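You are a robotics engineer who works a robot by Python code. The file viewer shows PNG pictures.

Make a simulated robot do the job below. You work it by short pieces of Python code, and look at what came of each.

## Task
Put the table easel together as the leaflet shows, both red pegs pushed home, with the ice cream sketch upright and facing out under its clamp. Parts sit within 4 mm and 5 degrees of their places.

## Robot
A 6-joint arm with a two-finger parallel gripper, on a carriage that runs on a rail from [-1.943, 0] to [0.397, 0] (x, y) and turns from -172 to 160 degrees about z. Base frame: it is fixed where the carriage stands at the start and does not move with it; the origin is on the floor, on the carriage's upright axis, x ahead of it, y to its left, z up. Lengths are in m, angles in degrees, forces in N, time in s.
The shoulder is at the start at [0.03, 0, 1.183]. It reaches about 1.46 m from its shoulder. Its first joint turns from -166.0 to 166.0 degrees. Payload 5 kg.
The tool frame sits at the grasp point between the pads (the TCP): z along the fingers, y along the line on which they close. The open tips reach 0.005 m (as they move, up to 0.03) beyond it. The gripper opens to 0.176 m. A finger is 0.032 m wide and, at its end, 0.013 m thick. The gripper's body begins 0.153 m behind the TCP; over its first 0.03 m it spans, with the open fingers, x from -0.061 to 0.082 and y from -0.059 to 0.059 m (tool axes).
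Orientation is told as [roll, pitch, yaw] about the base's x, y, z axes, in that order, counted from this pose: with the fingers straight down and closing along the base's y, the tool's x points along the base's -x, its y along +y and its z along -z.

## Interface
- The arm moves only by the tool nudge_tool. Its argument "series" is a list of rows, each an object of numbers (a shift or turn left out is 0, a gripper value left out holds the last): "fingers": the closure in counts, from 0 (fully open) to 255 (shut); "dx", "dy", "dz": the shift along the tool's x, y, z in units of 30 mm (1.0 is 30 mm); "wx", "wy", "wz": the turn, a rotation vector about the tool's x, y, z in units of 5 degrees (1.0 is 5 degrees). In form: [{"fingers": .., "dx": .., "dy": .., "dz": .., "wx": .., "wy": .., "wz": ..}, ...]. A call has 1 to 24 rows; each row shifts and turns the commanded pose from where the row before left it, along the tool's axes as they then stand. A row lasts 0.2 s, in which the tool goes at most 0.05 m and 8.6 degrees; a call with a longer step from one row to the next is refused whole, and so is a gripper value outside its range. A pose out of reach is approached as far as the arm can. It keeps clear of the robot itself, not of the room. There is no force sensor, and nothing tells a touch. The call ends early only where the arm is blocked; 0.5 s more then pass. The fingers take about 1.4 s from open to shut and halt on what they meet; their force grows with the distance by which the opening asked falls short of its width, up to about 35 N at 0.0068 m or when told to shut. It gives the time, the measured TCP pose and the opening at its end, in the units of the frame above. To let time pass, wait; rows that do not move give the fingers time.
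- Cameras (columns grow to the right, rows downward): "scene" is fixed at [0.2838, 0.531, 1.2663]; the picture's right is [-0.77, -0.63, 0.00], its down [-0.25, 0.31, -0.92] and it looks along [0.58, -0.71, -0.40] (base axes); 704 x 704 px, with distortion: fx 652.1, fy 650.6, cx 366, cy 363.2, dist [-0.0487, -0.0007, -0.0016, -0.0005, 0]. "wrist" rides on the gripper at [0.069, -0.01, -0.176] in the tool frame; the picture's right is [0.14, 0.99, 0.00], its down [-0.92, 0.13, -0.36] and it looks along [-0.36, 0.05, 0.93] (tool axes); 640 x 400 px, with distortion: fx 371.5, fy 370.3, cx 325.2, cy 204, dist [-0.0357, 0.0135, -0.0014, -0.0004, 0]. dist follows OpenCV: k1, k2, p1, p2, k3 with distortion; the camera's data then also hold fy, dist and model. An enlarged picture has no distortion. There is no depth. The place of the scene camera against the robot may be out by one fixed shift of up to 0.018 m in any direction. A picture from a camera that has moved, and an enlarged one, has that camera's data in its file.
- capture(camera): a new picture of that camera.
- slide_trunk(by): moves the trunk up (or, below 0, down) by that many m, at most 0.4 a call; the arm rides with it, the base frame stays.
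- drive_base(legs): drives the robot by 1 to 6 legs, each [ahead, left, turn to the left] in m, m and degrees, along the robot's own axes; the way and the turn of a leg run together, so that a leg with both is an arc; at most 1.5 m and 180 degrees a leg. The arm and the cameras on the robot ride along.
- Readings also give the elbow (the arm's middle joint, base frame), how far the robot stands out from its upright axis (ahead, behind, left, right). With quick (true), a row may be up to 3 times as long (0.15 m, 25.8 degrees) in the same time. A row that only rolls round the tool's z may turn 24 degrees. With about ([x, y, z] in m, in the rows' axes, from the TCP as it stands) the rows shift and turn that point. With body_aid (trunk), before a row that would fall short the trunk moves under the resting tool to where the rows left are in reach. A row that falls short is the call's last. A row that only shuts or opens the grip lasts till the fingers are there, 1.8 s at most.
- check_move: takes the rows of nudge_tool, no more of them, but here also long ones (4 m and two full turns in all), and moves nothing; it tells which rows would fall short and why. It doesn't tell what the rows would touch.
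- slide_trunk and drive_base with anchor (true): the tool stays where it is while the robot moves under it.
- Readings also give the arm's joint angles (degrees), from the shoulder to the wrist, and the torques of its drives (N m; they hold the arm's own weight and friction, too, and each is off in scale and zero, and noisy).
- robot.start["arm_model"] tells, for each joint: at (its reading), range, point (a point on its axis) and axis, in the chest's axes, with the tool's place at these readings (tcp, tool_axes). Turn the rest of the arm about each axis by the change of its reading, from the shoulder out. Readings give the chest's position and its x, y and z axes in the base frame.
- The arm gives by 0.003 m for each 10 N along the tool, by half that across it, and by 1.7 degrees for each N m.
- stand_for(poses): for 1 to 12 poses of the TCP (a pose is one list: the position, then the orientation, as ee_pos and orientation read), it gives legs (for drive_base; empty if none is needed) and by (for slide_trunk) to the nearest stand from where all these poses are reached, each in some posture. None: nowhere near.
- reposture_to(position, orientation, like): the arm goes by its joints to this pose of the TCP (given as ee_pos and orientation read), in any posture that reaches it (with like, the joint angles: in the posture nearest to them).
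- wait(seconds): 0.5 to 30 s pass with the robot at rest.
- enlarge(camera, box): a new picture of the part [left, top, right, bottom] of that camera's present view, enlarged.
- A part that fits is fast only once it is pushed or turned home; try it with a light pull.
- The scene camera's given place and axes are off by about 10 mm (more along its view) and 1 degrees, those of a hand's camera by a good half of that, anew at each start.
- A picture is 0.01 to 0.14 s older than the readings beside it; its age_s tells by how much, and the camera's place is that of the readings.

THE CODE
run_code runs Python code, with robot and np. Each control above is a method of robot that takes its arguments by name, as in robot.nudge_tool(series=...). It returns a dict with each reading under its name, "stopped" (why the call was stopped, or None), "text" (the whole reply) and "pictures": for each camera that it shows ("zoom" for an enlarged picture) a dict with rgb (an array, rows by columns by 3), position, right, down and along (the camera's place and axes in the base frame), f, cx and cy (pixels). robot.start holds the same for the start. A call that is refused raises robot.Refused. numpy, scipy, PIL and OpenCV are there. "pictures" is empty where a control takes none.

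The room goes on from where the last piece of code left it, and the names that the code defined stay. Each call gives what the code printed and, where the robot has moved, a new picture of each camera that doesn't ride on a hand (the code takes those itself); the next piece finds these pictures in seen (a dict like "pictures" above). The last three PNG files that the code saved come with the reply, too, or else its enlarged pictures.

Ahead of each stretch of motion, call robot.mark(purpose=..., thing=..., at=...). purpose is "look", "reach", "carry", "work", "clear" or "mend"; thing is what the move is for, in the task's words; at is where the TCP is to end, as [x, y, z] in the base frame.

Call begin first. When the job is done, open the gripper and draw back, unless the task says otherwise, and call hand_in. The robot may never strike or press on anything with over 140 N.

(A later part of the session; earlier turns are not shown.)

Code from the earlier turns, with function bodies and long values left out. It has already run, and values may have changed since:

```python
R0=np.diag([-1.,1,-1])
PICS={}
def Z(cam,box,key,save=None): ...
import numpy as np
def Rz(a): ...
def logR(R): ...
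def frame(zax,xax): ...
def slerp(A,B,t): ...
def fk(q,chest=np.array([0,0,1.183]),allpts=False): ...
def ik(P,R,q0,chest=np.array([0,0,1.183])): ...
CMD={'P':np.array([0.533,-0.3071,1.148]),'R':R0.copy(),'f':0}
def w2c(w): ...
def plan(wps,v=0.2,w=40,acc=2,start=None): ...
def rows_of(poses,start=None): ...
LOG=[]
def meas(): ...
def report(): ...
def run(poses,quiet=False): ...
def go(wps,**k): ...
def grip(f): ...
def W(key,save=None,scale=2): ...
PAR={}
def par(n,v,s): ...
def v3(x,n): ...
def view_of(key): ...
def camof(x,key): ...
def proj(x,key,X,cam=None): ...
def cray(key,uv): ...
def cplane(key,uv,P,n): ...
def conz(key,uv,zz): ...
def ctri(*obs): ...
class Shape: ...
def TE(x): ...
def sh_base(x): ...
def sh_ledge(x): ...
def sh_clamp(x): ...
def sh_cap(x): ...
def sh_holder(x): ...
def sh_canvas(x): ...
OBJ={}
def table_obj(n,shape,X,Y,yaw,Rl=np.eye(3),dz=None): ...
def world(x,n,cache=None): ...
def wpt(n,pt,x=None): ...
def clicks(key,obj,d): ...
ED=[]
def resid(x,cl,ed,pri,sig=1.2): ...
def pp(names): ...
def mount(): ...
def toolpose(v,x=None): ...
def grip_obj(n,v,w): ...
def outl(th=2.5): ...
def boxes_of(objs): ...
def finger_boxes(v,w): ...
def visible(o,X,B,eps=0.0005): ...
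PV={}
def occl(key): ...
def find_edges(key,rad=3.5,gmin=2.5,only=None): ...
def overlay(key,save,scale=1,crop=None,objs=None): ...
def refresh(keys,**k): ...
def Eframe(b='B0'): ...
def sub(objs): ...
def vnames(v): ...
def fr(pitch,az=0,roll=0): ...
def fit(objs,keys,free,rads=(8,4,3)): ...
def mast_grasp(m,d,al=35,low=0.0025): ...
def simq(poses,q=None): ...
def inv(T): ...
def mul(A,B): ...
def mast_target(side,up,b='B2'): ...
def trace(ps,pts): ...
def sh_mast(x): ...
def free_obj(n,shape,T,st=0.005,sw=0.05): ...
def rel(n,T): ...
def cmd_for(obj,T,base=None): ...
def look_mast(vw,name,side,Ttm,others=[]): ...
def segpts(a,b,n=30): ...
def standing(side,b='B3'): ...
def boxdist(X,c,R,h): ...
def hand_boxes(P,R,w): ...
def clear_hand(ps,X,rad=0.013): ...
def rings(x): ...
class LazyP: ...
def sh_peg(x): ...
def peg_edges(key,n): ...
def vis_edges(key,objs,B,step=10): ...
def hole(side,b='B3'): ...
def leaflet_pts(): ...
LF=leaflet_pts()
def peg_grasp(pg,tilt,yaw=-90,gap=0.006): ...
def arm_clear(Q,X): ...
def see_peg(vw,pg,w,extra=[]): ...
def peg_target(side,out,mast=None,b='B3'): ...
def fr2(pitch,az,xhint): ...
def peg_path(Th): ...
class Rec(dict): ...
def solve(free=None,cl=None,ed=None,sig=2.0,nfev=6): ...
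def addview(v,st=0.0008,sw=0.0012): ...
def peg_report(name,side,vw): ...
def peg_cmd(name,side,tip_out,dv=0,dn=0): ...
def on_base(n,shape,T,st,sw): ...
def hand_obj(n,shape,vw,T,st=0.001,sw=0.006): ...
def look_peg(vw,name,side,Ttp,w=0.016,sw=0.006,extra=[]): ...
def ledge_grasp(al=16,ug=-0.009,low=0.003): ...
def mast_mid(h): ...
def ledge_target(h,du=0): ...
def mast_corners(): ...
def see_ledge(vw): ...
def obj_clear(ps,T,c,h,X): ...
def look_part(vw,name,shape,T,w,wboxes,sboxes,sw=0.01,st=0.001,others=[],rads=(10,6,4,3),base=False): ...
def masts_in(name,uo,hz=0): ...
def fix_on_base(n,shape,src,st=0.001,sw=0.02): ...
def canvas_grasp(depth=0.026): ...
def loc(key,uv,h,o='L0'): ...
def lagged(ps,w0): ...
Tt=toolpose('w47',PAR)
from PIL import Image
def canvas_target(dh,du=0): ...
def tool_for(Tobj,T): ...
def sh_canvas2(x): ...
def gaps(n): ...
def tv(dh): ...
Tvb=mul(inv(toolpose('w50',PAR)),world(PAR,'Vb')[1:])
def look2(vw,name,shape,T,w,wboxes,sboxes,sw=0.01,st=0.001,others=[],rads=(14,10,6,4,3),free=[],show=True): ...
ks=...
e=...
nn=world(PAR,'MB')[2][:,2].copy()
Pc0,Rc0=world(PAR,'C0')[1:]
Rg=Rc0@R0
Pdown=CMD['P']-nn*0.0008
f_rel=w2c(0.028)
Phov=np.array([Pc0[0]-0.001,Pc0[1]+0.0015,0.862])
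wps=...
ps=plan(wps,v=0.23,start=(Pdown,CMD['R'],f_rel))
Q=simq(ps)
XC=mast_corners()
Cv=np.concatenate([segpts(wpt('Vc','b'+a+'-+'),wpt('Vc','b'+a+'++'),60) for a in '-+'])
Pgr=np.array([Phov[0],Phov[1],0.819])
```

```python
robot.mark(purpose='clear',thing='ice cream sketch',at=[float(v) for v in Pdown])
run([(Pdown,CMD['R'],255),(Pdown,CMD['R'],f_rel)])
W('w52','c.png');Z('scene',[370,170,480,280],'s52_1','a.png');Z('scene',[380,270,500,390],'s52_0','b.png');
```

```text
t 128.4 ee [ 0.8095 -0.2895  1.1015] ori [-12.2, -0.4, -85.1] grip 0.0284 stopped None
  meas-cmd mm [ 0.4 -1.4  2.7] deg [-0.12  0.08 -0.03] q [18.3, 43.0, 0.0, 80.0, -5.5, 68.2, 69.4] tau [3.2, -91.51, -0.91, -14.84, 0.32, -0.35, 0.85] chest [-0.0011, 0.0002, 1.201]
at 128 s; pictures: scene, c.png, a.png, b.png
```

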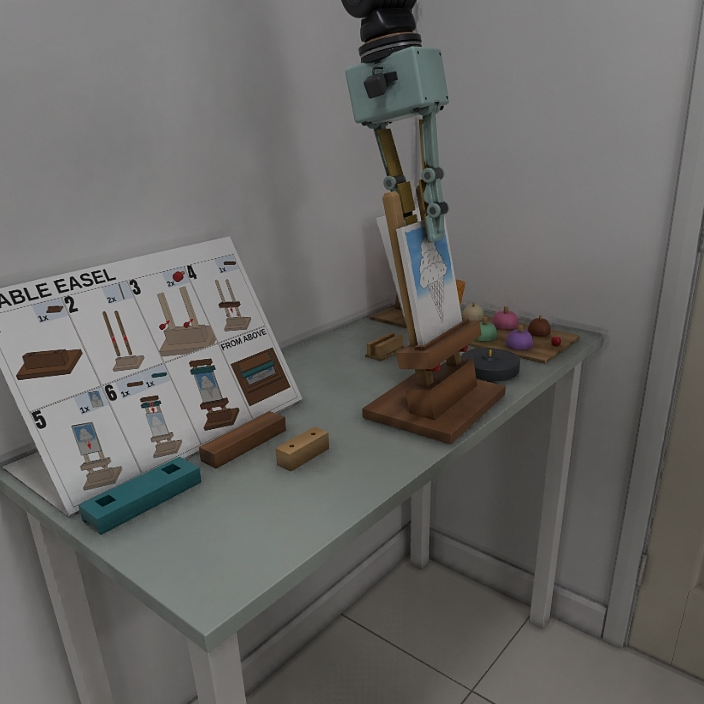

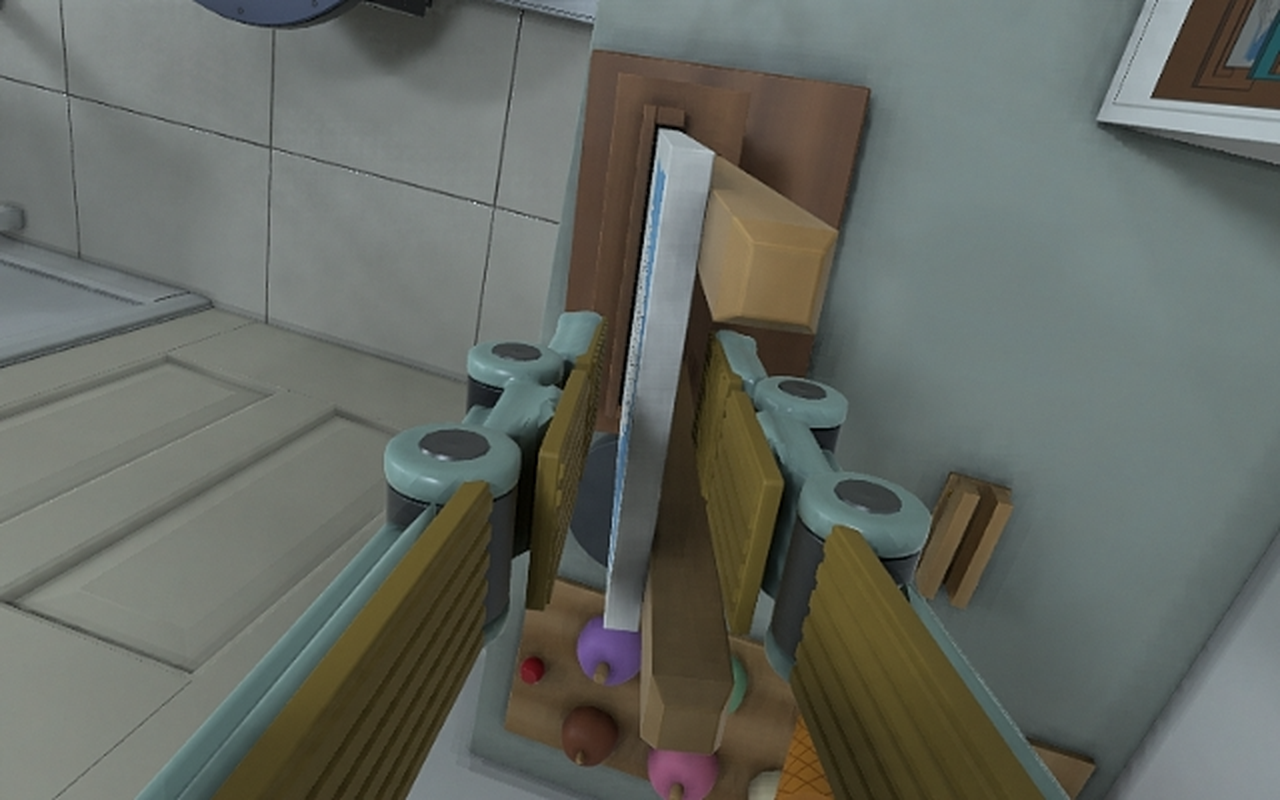

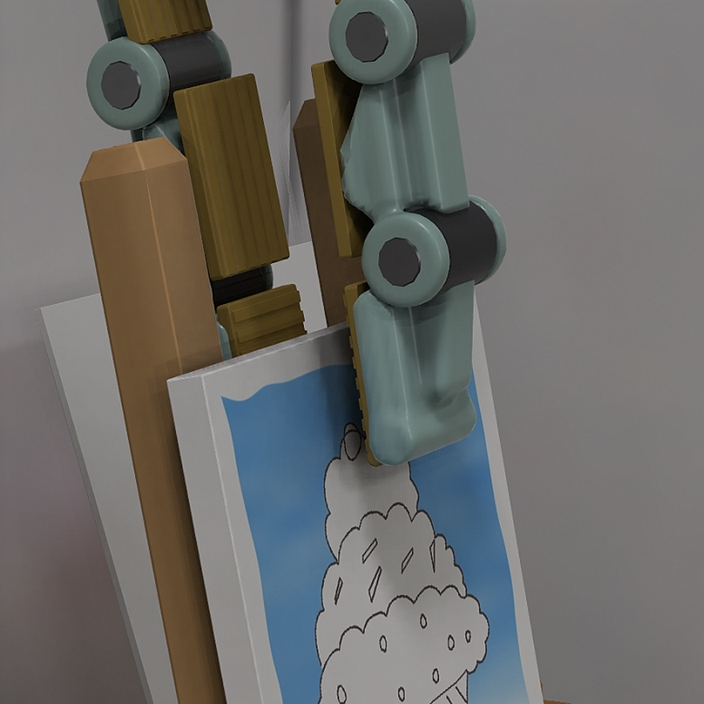

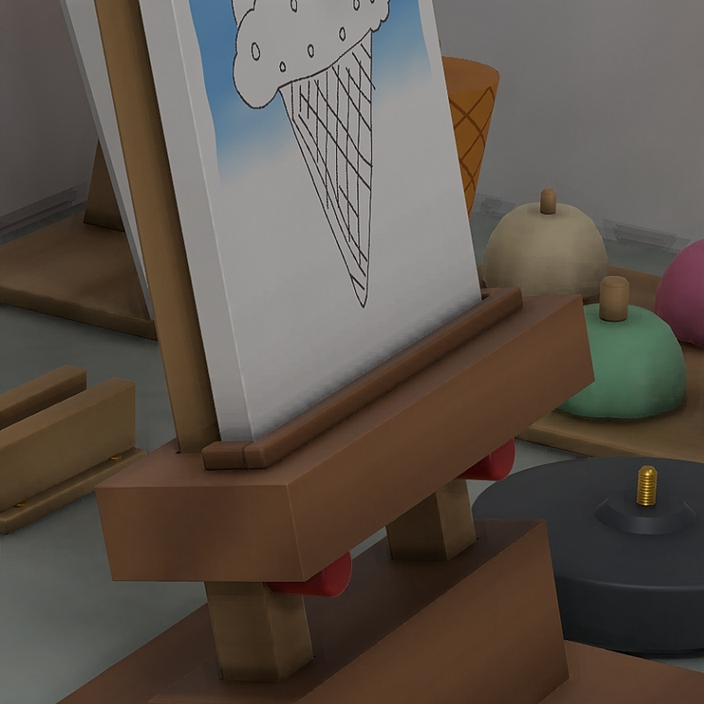

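```python
robot.mark(purpose='reach',thing='clamp',at=[float(v) for v in Pgr])
ps=plan(wps,v=0.23);run(ps)
W('w53','a.png');addview('w53')
Z('scene',[60,390,240,570],'s53_0','b.png');
```

```text
t 132.8 ee [0.9314 0.1657 0.8634] ori [-0.1, 0.2, -1.1] grip 0.1635 stopped None
  meas-cmd mm [ 2.9 -1.2  1.4] deg [-0.1   0.2   0.09] q [-10.5, 57.0, 0.0, 81.1, -0.1, 42.0, 11.8] tau [3.6, -102.29, -0.68, -13.76, 0.75, -0.91, 0.89] chest [-0.0011, 0.0001, 1.201]
at 133 s; pictures: scene, a.png, b.png
```

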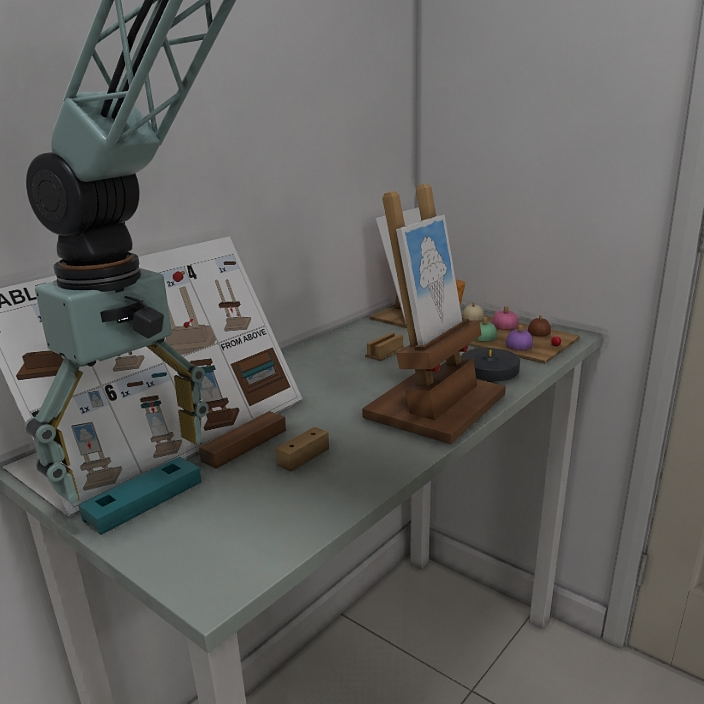

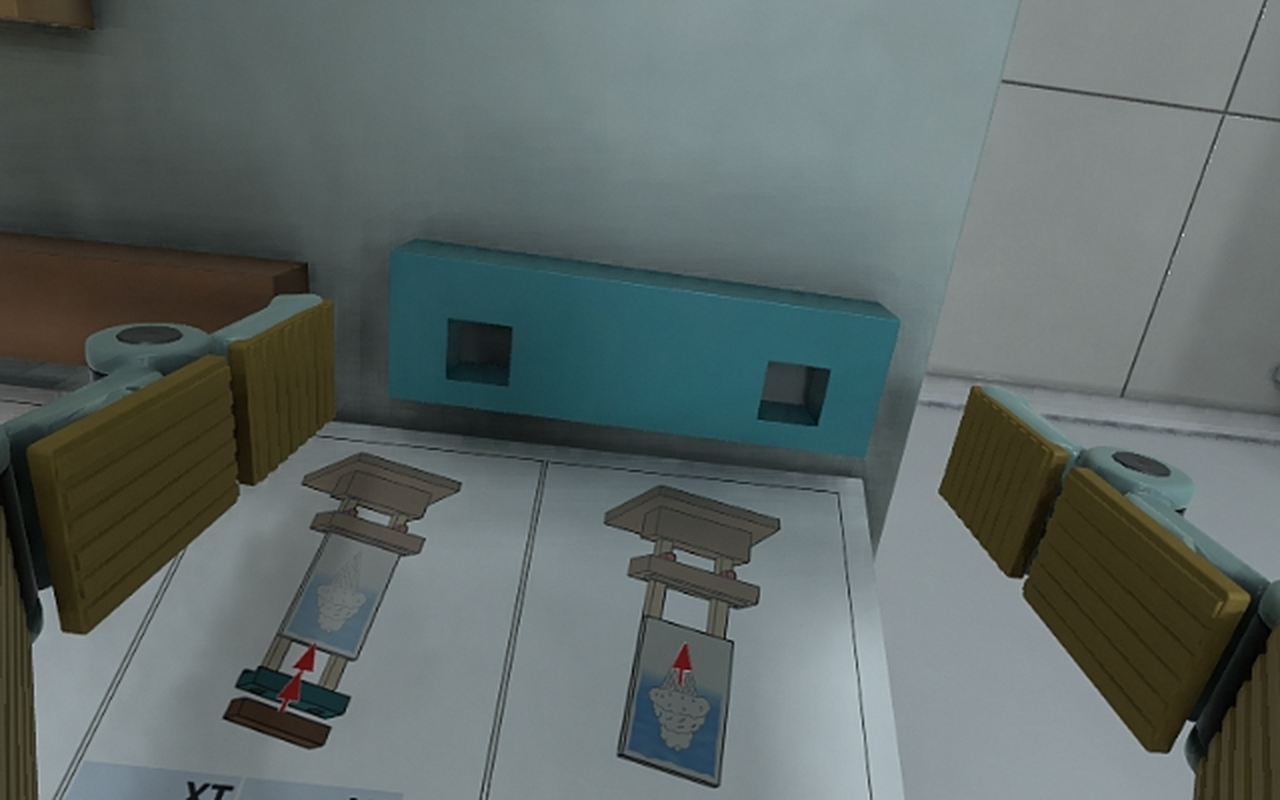

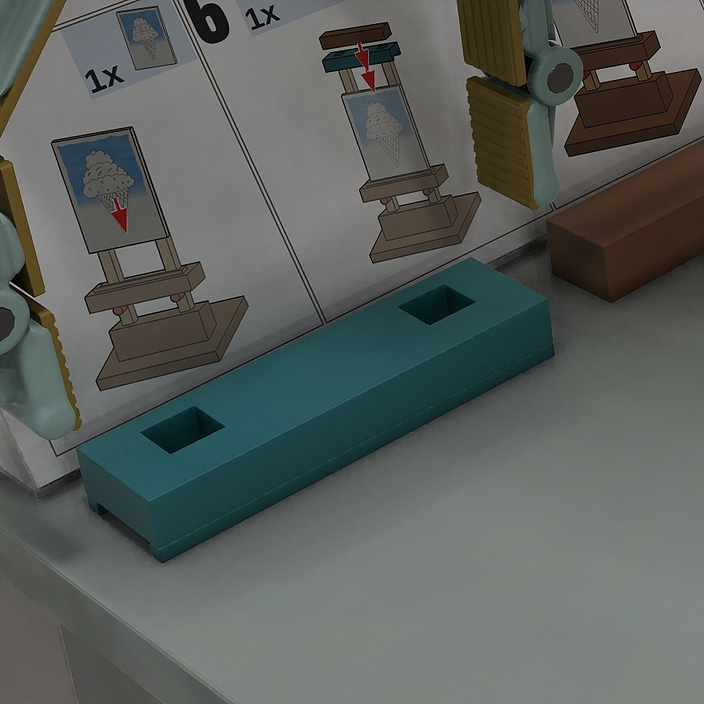

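```python
Z('wrist',[180,100,470,250],'w53_0');Z('scene',[70,430,220,560],'s53_1')
ks=['w53_0','s53_1']
for k in ks: PV[k]=(['C0'],[],('w53',0.1635))
fit(['C0'],ks,vnames('w53')+vnames('C0')+['ca','cb','cu','chh'],rads=(10,6,4,3))
overlay('w53_0','a.png',2)
Tt=toolpose('w53',PAR);print(Tt);Tc_=mul(inv(Tt),world(PAR,'C0')[1:]);print(Tc_,np.degrees(logR(Tc_[1]@R0)))
# sketch and masts
fix_on_base('VV',sh_canvas,'Vc',st=0.002,sw=0.01)
for i,b in enumerate([[370,170,480,280],[380,270,500,390],[350,320,520,460]]): Z('scene',b,f's53_{i+2}');PV[f's53_{i+2}']=(['B3','MA','MB','LL','VV'],[],('w53',0.1635))
ks=['s53_2','s53_3','s53_4']
fit(['B3','MA','MB','LL','VV'],ks,vnames('VV')+vnames('MA')+vnames('MB'),rads=(12,8,4,3))
rel('MA',mast_target(-1,0,'B3'));rel('MB',mast_target(1,0,'B3'));gaps('VV');overlay('s53_2','b.png',2)
```

```text
rms 0.47
Traceback (most recent call last):
  File "code87", line 4, in <module>
    fit(['C0'],ks,vnames('w53')+vnames('C0')+['ca','cb','cu','chh'],rads=(10,6,4,3))
    ~~~^^^^^^^^^^^^^^^^^^^^^^^^^^^^^^^^^^^^^^^^^^^^^^^^^^^^^^^^^^^^^^^^^^^^^^^^^^^^^
  File "code22", line 13, in fit
    print('rms',round(e,2));pp(free)
                            ~~^^^^^^
  File "code12", line 173, in pp
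    def pp(names): print('  '.join(f'{n}={PAR[n]*1000:.1f}±{COV.get(n,0)*1000:.1f}' for n in names))
                         ~~~~~~~~~^^^^^^^^^^^^^^^^^^^^^^^^^^^^^^^^^^^^^^^^^^^^^^^^^^^^^^^^^^^^^^^^^
  File "code12", line 173, in <genexpr>
    def pp(names): print('  '.join(f'{n}={PAR[n]*1000:.1f}±{COV.get(n,0)*1000:.1f}' for n in names))
                                          ~~~^^^
KeyError: 'C0t0'
at 133 s; pictures: 459_zoom.png, 460_zoom.png
```

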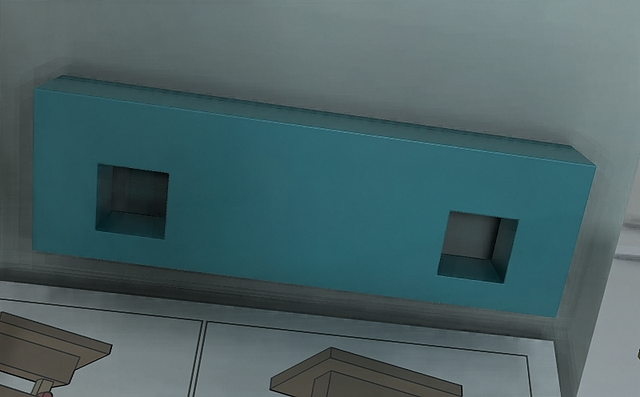

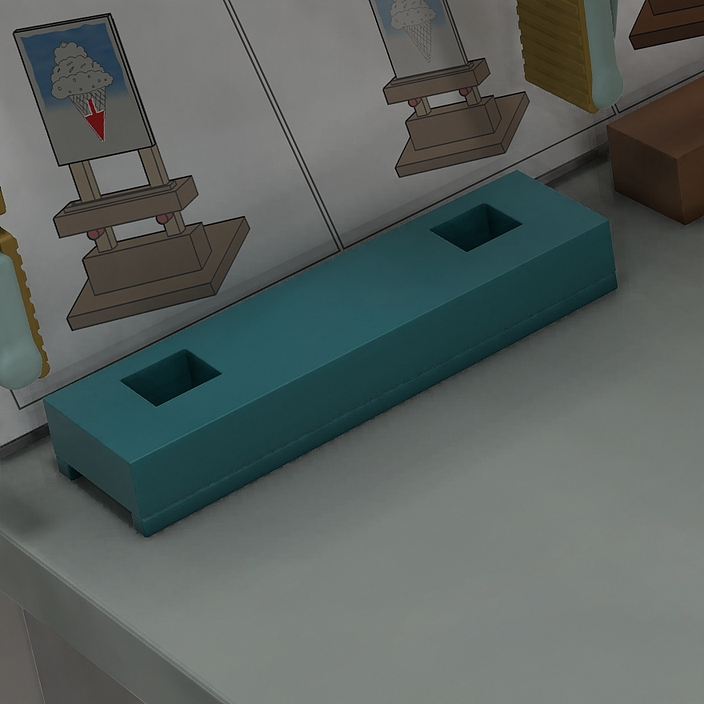

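```python
print([k for k in PAR if k.startswith('C0') or k.startswith('K0')])
ks=['w53_0','s53_1']
fit(['C0'],ks,vnames('w53')+[k for k in PAR if k.startswith('C0')]+['ca','cb','cu','chh'],rads=(6,4,3))
overlay('w53_0','a.png',2)
Tt=toolpose('w53',PAR);print(Tt);Tc_=mul(inv(Tt),world(PAR,'C0')[1:]);print(Tc_,np.degrees(logR(Tc_[1]@R0)))
fix_on_base('VV',sh_canvas,'Vc',st=0.002,sw=0.01)
for i,b in enumerate([[370,170,480,280],[380,270,500,390],[350,320,520,460]]): Z('scene',b,f's53_{i+2}');PV[f's53_{i+2}']=(['B3','MA','MB','LL','VV'],[],('w53',0.1635))
ks=['s53_2','s53_3','s53_4']
fit(['B3','MA','MB','LL','VV'],ks,vnames('VV')+vnames('MA')+vnames('MB'),rads=(12,8,4,3))
rel('MA',mast_target(-1,0,'B3'));rel('MB',mast_target(1,0,'B3'));gaps('VV');overlay('s53_2','b.png',2)
```

```text
['C0x', 'C0y', 'C0a', 'K0x', 'K0y', 'K0a']
rms 0.51
w53t0=0.9±0.2  w53t1=1.5±0.3  w53t2=-0.8±0.1  w53w0=-0.3±1.1  w53w1=0.2±1.1  w53w2=1.8±0.8  C0x=929.6±0.1  C0y=165.3±0.0  C0a=-20.7±0.8  ca=22.8±0.0  cb=75.0±0.0  cu=4.6±0.1  chh=9.6±0.0
(array([0.9311, 0.1689, 0.864 ]), array([[-0.9998,  0.021 , -0.0011],
       [ 0.021 ,  0.9998,  0.0008],
       [ 0.0011,  0.0008, -1.    ]]))
(array([ 0.0013, -0.0037,  0.0653]), array([[-1.    ,  0.0003,  0.0011],
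       [ 0.0003,  1.    ,  0.0008],
       [-0.0011,  0.0008, -1.    ]])) [ 0.0439 -0.0618 -0.0169]
rms 0.73
VVt0=2.3±1.0  VVt1=-4.3±1.6  VVt2=-1.4±0.1  VVw0=3.6±0.8  VVw1=3.0±0.8  VVw2=-3.7±1.3  MAt0=-0.5±0.2  MAt1=-0.2±0.3  MAt2=-0.0±0.0  MAw0=-3.8±2.7  MAw1=10.7±1.6  MAw2=-12.5±4.3  MBt0=-0.6±0.2  MBt1=-0.2±0.3  MBt2=-0.0±0.0  MBw0=-1.4±2.5  MBw1=11.2±1.7  MBw2=-21.3±4.1
MA offset mm (u,v,n) [ -0.54  -0.16 -40.03] deg [-0.22  0.61 -0.71]
MB offset mm (u,v,n) [ -0.6   -0.23 -40.03] deg [-0.08  0.64 -1.22]
MA back gap bottom/top mm [np.float64(-1.75), np.float64(-2.22)]
MB back gap bottom/top mm [np.float64(-1.86), np.float64(-2.24)]
front corner in ledge [ -6.4  -69.03   0.41]
front corner in ledge [-6.34 60.82  0.9 ]
at 133 s; pictures: a.png, b.png
```

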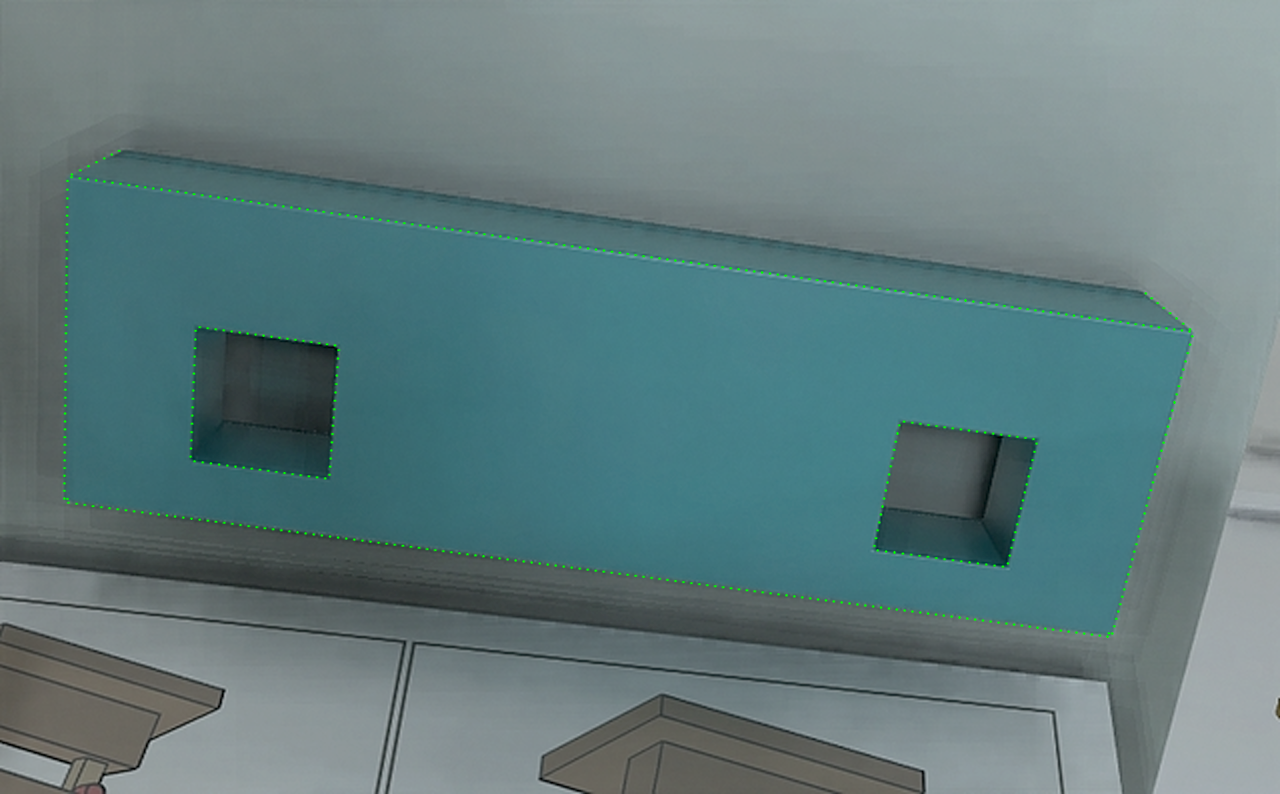

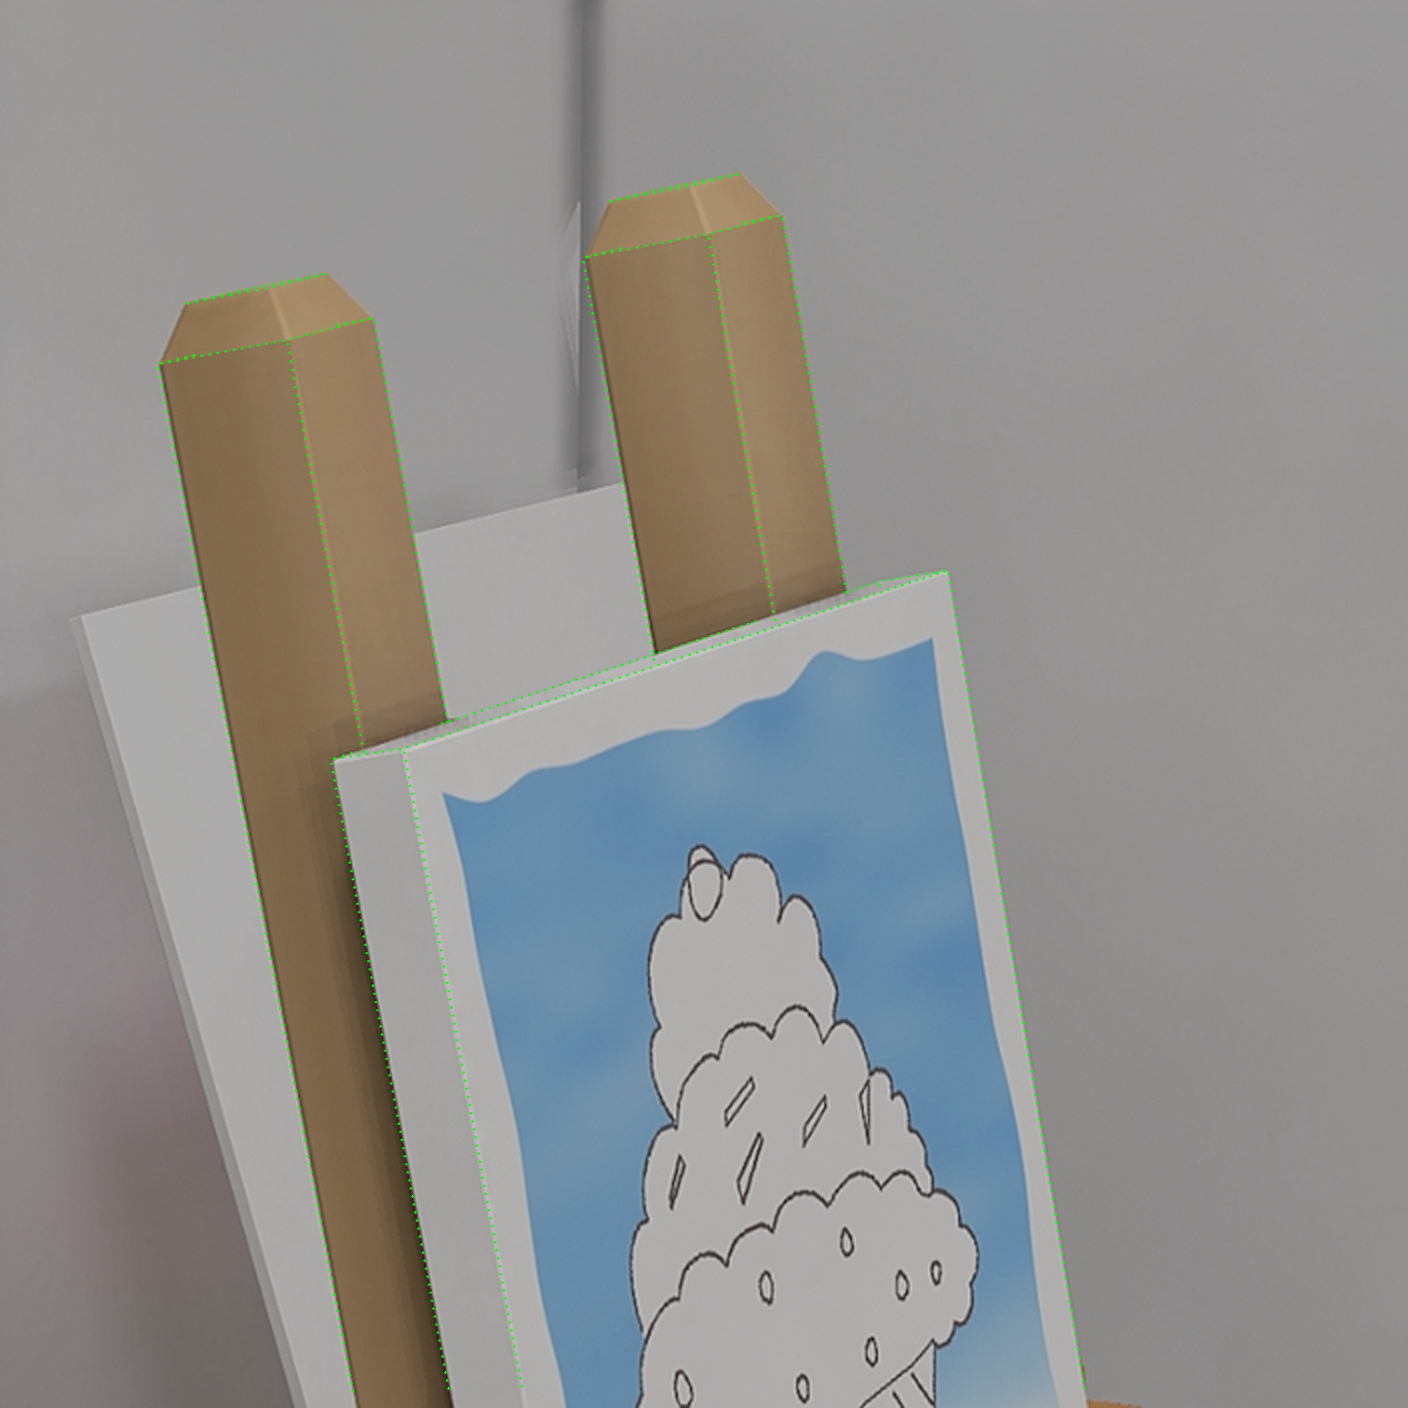

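```python
for k in vnames('VV'): PAR[k]=0.0
PAR['VVt2']=-0.0016
d=world(PAR,'C0')[1]+np.array([0,0.0003,0.021])-Tt[0]
P2=CMD['P']+d;P1=P2.copy();P1[2]=CMD['P'][2]-0.015
go([dict(P=P1,r=0.01),dict(P=P2)],v=0.08)
W('w54','a.png');addview('w54')
Z('scene',[50,420,230,570],'s54_0','b.png')
Z('wrist',[130,100,520,330],'w54_0');PV['w54_0']=(['C0'],[],('w54',0.1635))
fit(['C0'],['w54_0'],vnames('w54'),rads=(10,6,4,3))
Tt=toolpose('w54',PAR);Tc_=mul(inv(Tt),world(PAR,'C0')[1:]);print(Tt[0],Tc_[0],np.degrees(logR(Tc_[1]@R0)))
```

```text
t 134.2 ee [0.9264 0.1618 0.8213] ori [-0.1, 0.1, -1.2] grip 0.1636 stopped None
  meas-cmd mm [-0.6 -1.8  3.6] deg [-0.1   0.1  -0.01] q [-10.3, 59.5, 0.0, 81.7, -0.1, 38.9, 11.5] tau [3.18, -101.37, -1.32, -12.48, 0.32, -0.77, 0.77] chest [-0.001, 0.0001, 1.201]
rms 0.26
w54t0=0.7±0.2  w54t1=1.2±0.2  w54t2=-0.1±0.1  w54w0=-0.3±1.1  w54w1=0.5±1.1  w54w2=0.8±0.6
[0.9282 0.1649 0.8216] [-0.0015  0.0005  0.023 ] [ 0.0453 -0.0424 -0.0681]
at 134 s; pictures: scene, a.png, b.png
```

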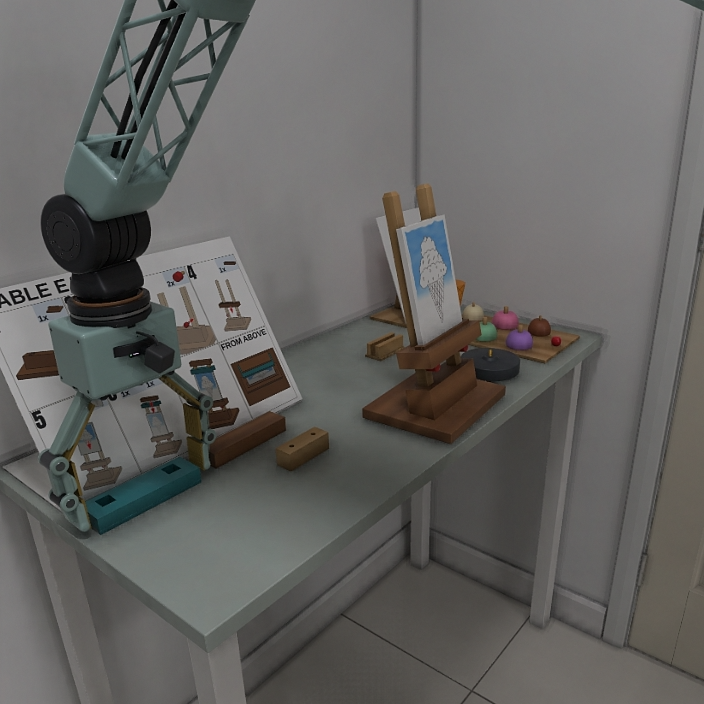

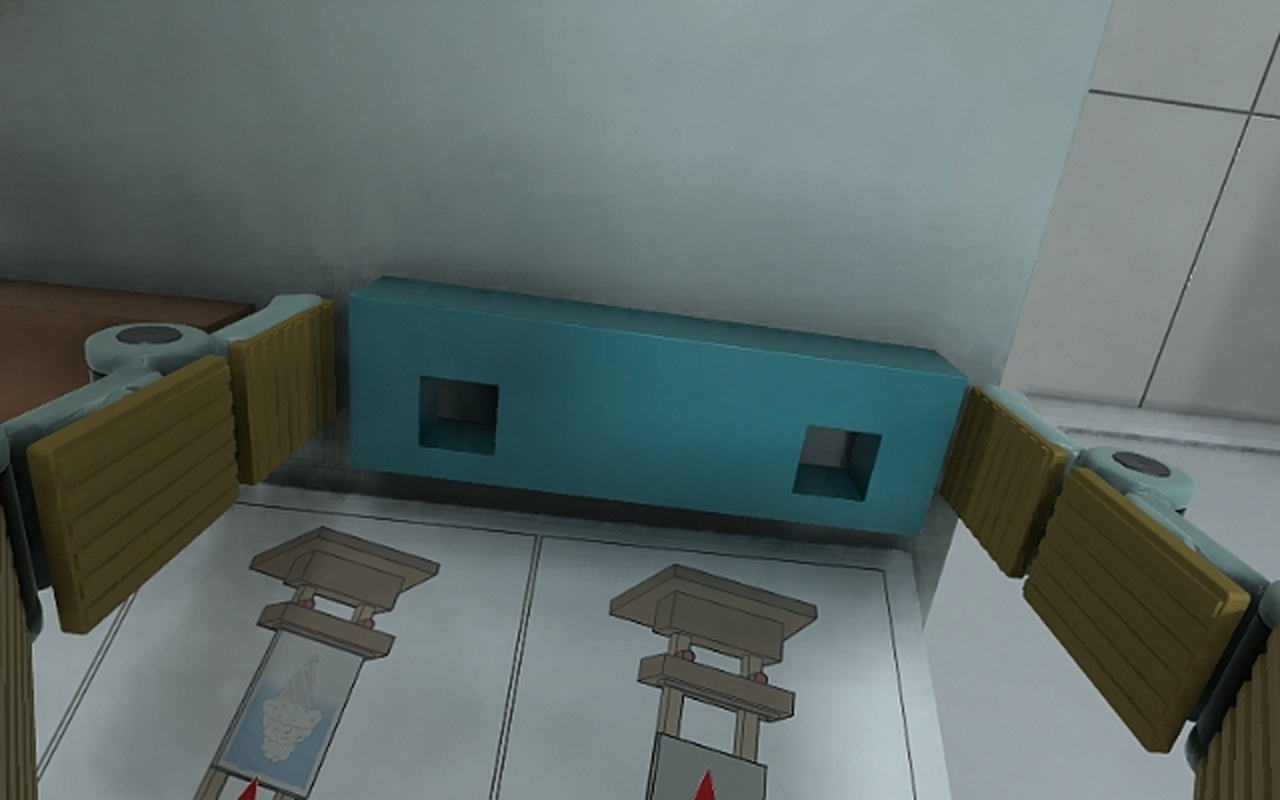

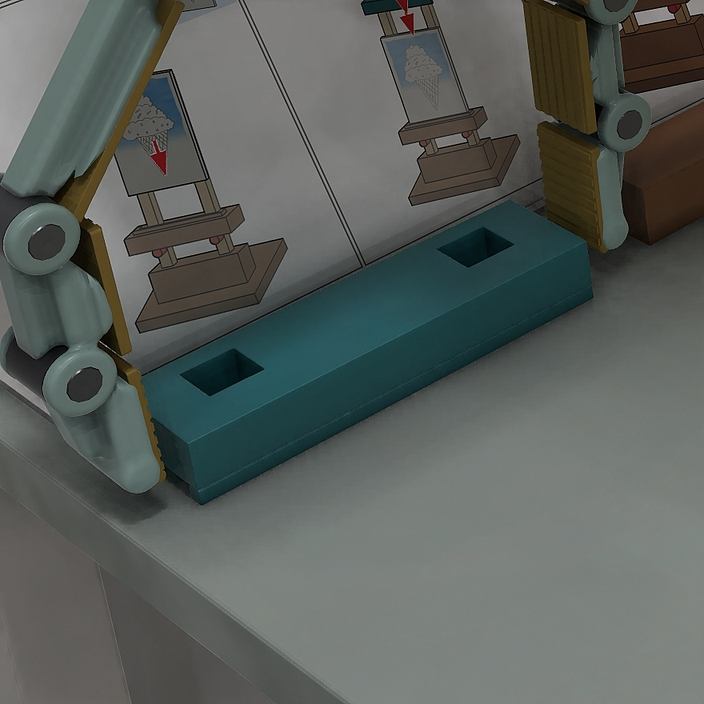

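```python
grip(255)
W('w55','a.png');addview('w55')
Z('scene',[50,420,230,570],'s55_0','b.png')
Z('wrist',[130,100,520,330],'w55_0')
hand_obj('Ca',sh_clamp,'w55',Tc_,st=0.002,sw=0.01)
for k in ('w55_0','s55_0'): PV[k]=(['Ca'],[],('w55',0.15))
fit(['Ca'],['w55_0','s55_0'],vnames('w55')+vnames('Ca'),rads=(10,6,4,3))
Tt=toolpose('w55',PAR);Tc_=mul(inv(Tt),world(PAR,'Ca')[1:]);print(Tt[0],Tc_[0],np.degrees(logR(Tc_[1]@R0)))
def clamp_target(h,du=0):
    P,R=mast_mid(h);return (P+R[:,0]*(du-PAR['cu']),R)
off=np.array([0.001,0,0.003])
Ph,Rh=tool_for(clamp_target(0.296+0.012),Tc_);Ph=Ph-off;print(Ph,Rh)
wps=[dict(P=CMD['P']+[-0.005,0,0.07],r=0.04,v=0.12),dict(P=[0.875,0.0,1.14],R=slerp(CMD['R'],Rh,0.6),r=0.12),dict(P=Ph+[0.008,0.12,0.04],R=Rh,r=0.06),dict(P=Ph+0.03*nn,R=Rh,r=0.025),dict(P=Ph,R=Rh,v=0.08)]
ps=plan(wps,v=0.22);Q=simq(ps);XC=mast_corners()
ps_=[(P,R,w2c(0.15)) for P,R,f in ps]
print(np.round(clear_hand(ps_,XC,0),3));print(np.round(clear_hand(ps_,LF,0),3));obj_clear(ps,Tc_,[0,0,0.012],[0.023,0.075,0.012],XC);arm_clear(Q,XC)
print(np.round([p[0] for p in ps],3))
```

```text
t 135.2 ee [0.9265 0.1618 0.8216] ori [-0.1, 0.1, -1.2] grip 0.15 stopped None
  meas-cmd mm [-0.5 -1.8  3.9] deg [-0.1   0.1  -0.01] q [-10.3, 59.5, 0.0, 81.6, -0.1, 38.9, 11.5] tau [2.71, -97.94, -1.6, -12.75, 0.35, -0.52, 0.66] chest [-0.0011, 0.0001, 1.201]
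rms 0.61
w55t0=-0.0±0.5  w55t1=1.5±0.3  w55t2=0.3±0.4  w55w0=-1.0±1.1  w55w1=0.6±1.1  w55w2=0.2±0.9  Cat0=-0.0±0.1  Cat1=-0.6±0.0  Cat2=-0.3±0.1  Caw0=1.3±1.4  Caw1=-7.8±2.4  Caw2=-0.5±0.8
[0.9277 0.1652 0.8224] [-0.0014 -0.0001  0.0233] [-0.0309 -0.487  -0.038 ]
[ 0.8354 -0.2848  1.1832] [[-0.9709 -0.0817 -0.225 ]
 [-0.0789  0.9966 -0.0215]
 [ 0.226  -0.0031 -0.9741]]
20 rows; end q [ 18.  43.   0.  70.  -5.  79. -21.] min [-10.  39.   0.  68.  -5.  39. -21.] max [18. 59.  0. 83.  0. 82. 12.] max step [3. 2. 0. 2. 1. 4. 3.]
hand clearance 0.031 at row 19
[0.313 0.311 0.307 0.296 0.272 0.245 0.218 0.192 0.165 0.136 0.106 0.083 0.057 0.054 0.063 0.064 0.058 0.045 0.036 0.031]
hand clearance 0.027 at row 0
[0.027 0.036 0.05  0.068 0.092 0.116 0.139 0.162 0.185 0.207 0.227 0.245 0.261 0.279 0.296 0.299 0.298 0.294 0.291 0.29 ]
object clearance [0.349 0.347 0.343 0.331 0.306 0.279 0.251 0.224 0.195 0.164 0.131 0.095 0.062 0.046 0.052 0.052 0.047 0.031 0.02  0.015]
forearm clearance 0.285 at row 19
[[ 0.926  0.164  0.826]
 [ 0.925  0.164  0.842]
 [ 0.923  0.163  0.867]
 [ 0.92   0.154  0.898]
 [ 0.913  0.134  0.934]
 [ 0.907  0.11   0.971]
 [ 0.9    0.086  1.007]
 [ 0.893  0.063  1.043]
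 [ 0.886  0.037  1.079]
 [ 0.879  0.009  1.112]
 [ 0.872 -0.022  1.142]
 [ 0.864 -0.057  1.167]
 [ 0.857 -0.095  1.188]
 [ 0.85  -0.135  1.206]
 [ 0.845 -0.177  1.217]
 [ 0.843 -0.221  1.218]
 [ 0.842 -0.264  1.214]
 [ 0.839 -0.284  1.199]
 [ 0.837 -0.285  1.188]
 [ 0.835 -0.285  1.183]]
at 135 s; pictures: scene, a.png, b.png
```

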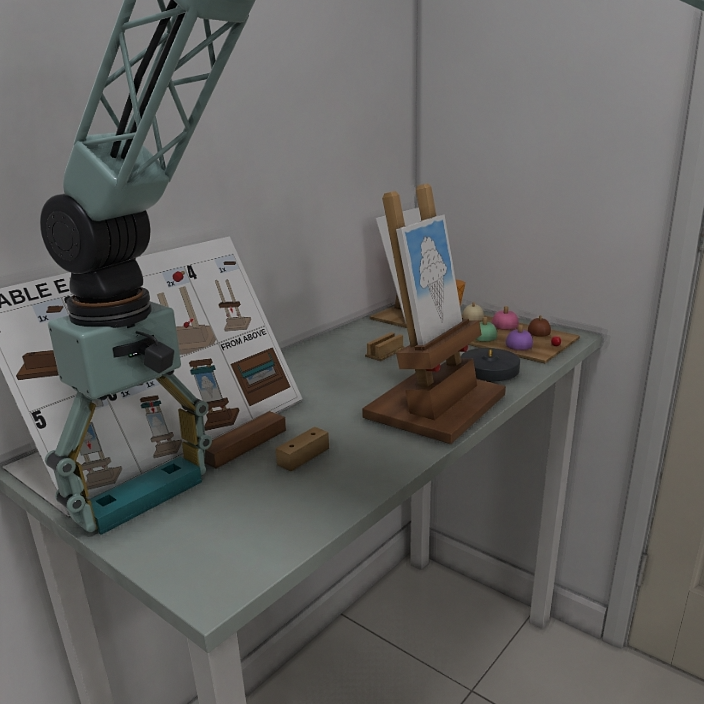

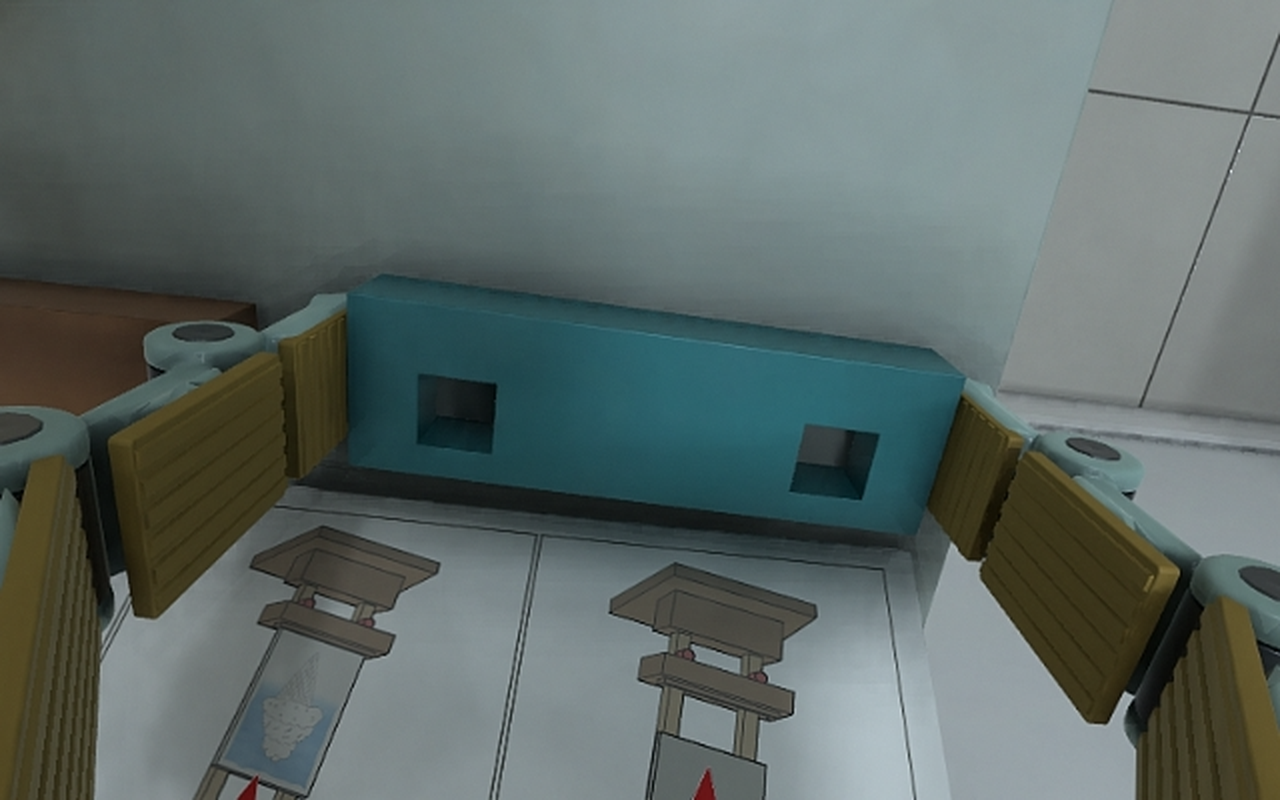

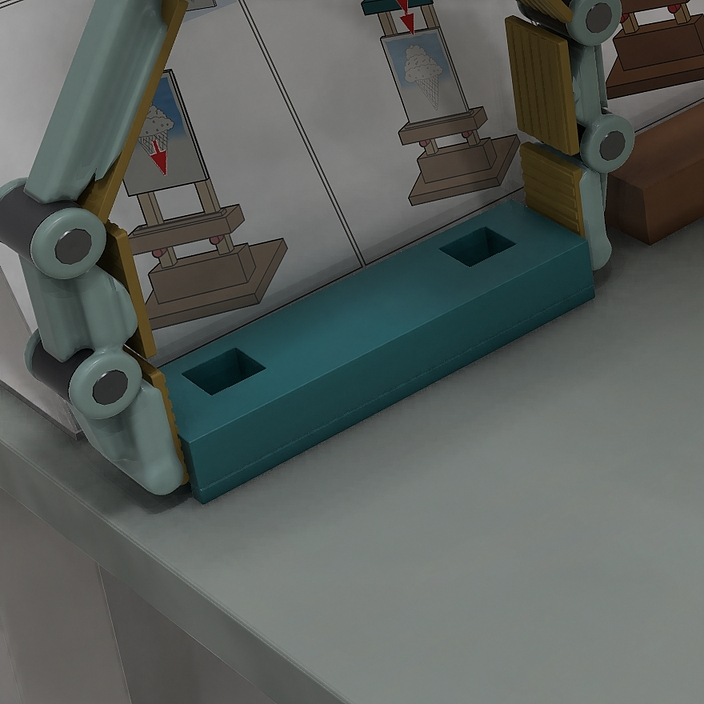

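```python
Tc_=(np.array([-0.0014,-0.0001,0.0232]),R0.copy())
Ph,Rh=tool_for(clamp_target(0.296+0.012),Tc_);Ph=Ph-off
robot.mark(purpose='carry',thing='clamp',at=[float(v) for v in tool_for(clamp_target(0.2375),Tc_)[0]])
wps=[dict(P=CMD['P']+[-0.005,0,0.07],r=0.04,v=0.12),dict(P=[0.875,0.0,1.14],R=slerp(CMD['R'],Rh,0.6),r=0.12),dict(P=Ph+[0.008,0.12,0.04],R=Rh,r=0.06),dict(P=Ph+0.03*nn,R=Rh,r=0.025),dict(P=Ph,R=Rh,v=0.08)]
go(wps,v=0.22)
W('w56','a.png');Z('scene',[340,120,480,260],'s56_0','b.png');
```

```text
t 139.7 ee [ 0.8358 -0.2863  1.1871] ori [-0.1, 12.5, 4.6] grip 0.15 stopped None
  meas-cmd mm [ 0.6 -1.5  3.9] deg [ 0.05 -0.07 -0.1 ] q [17.7, 42.2, 0.0, 70.4, -4.9, 79.0, -20.8] tau [2.06, -94.14, -0.1, -20.2, 0.54, -0.2, 0.85] chest [-0.001, 0.0001, 1.201]
at 140 s; pictures: scene, a.png, b.png
```

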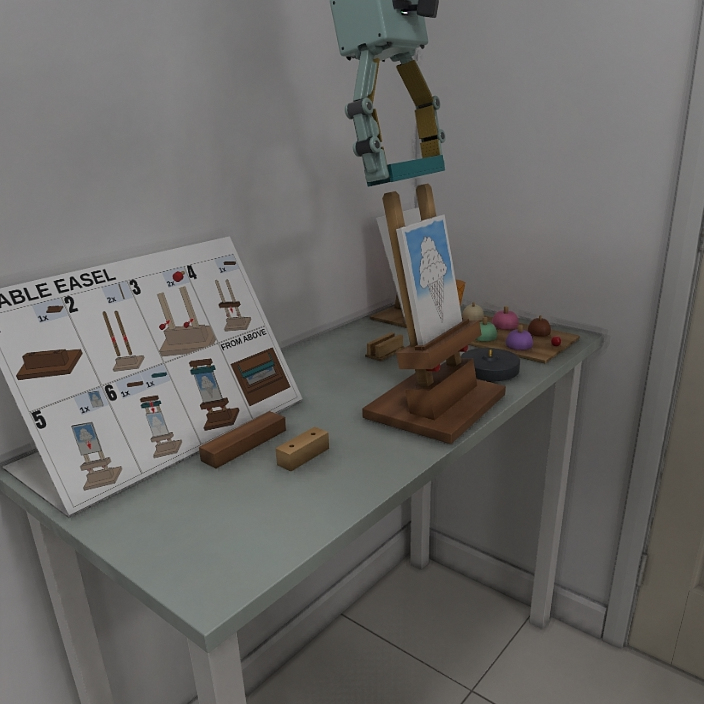

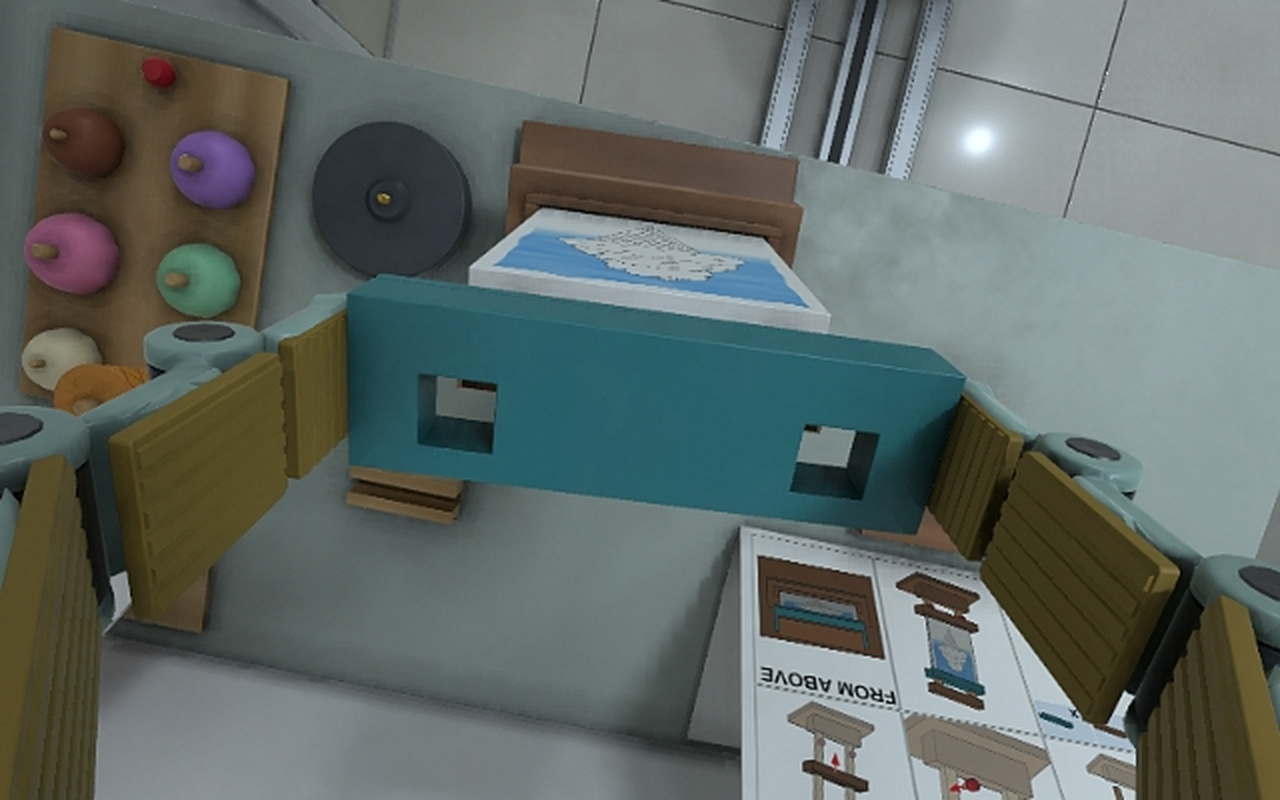

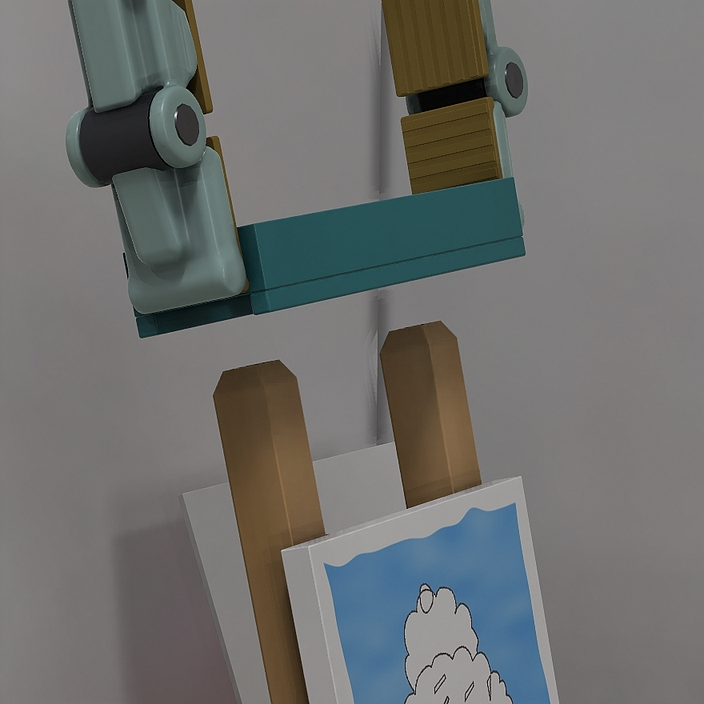

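```python
def sh_clamp2(x):
    s=Shape();h=x['ch'];s.box('b',[-x['ca'],-x['cb'],0],[x['ca'],x['cb'],h],edges='tv')
    s.e.append(('b---','b-+-'));s.e.append(('b+--','b++-'))
    s.sq('h+',[x['cu'],x['hs'],h],x['chh']);s.sq('h-',[x['cu'],-x['hs'],h],x['chh']);return s
ks=look2('w56','Cb',sh_clamp2,Tc_,0.15,[[160,50,500,270],[230,50,420,180]],[[350,135,470,255],[380,270,500,390],[350,320,520,460]],others=['LL','VV'],sw=0.005,st=0.0005,free=['MA','MB','VV'],rads=(12,8,5,3))
masts_in('Cb',PAR['cu']);gaps('VV')
Z('wrist',[200,175,260,235],'w56_a');Z('wrist',[385,200,445,260],'w56_b')
Image.fromarray(np.hstack([PICS['w56_a']['rgb'],PICS['w56_b']['rgb']])).save('c.png')
```

```text
rms 0.66 base moved [ 0.03 -0.44 -2.03]
w56t0=0.5±0.2  w56t1=0.7±0.3  w56t2=1.0±0.1  w56w0=1.7±0.4  w56w1=0.5±0.7  w56w2=-0.4±0.6  Cbt0=-0.2±0.0  Cbt1=0.1±0.0  Cbt2=-0.1±0.1  Cbw0=-1.7±0.9  Cbw1=12.1±1.4  Cbw2=-0.9±0.5
MA offset mm (u,v,n) [ -0.19  -0.12 -39.99] deg [ 0.57  1.08 -0.41]
MB offset mm (u,v,n) [ -0.39  -0.26 -39.99] deg [ 0.63  1.13 -1.08]
MA hole off mast axis (u,v) mm [-4.03  5.67] height over block 309.4 deg [-0.68  0.24 -0.11]
MB hole off mast axis (u,v) mm [-4.04  6.17] height over block 309.2 deg [-0.75  0.2  -0.11]
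MA back gap bottom/top mm [np.float64(1.46), np.float64(2.67)]
MB back gap bottom/top mm [np.float64(1.69), np.float64(3.07)]
front corner in ledge [ -8.3  -64.93   0.75]
front corner in ledge [-8.75 64.92  1.22]
at 140 s; pictures: a.png, b.png, c.png
```

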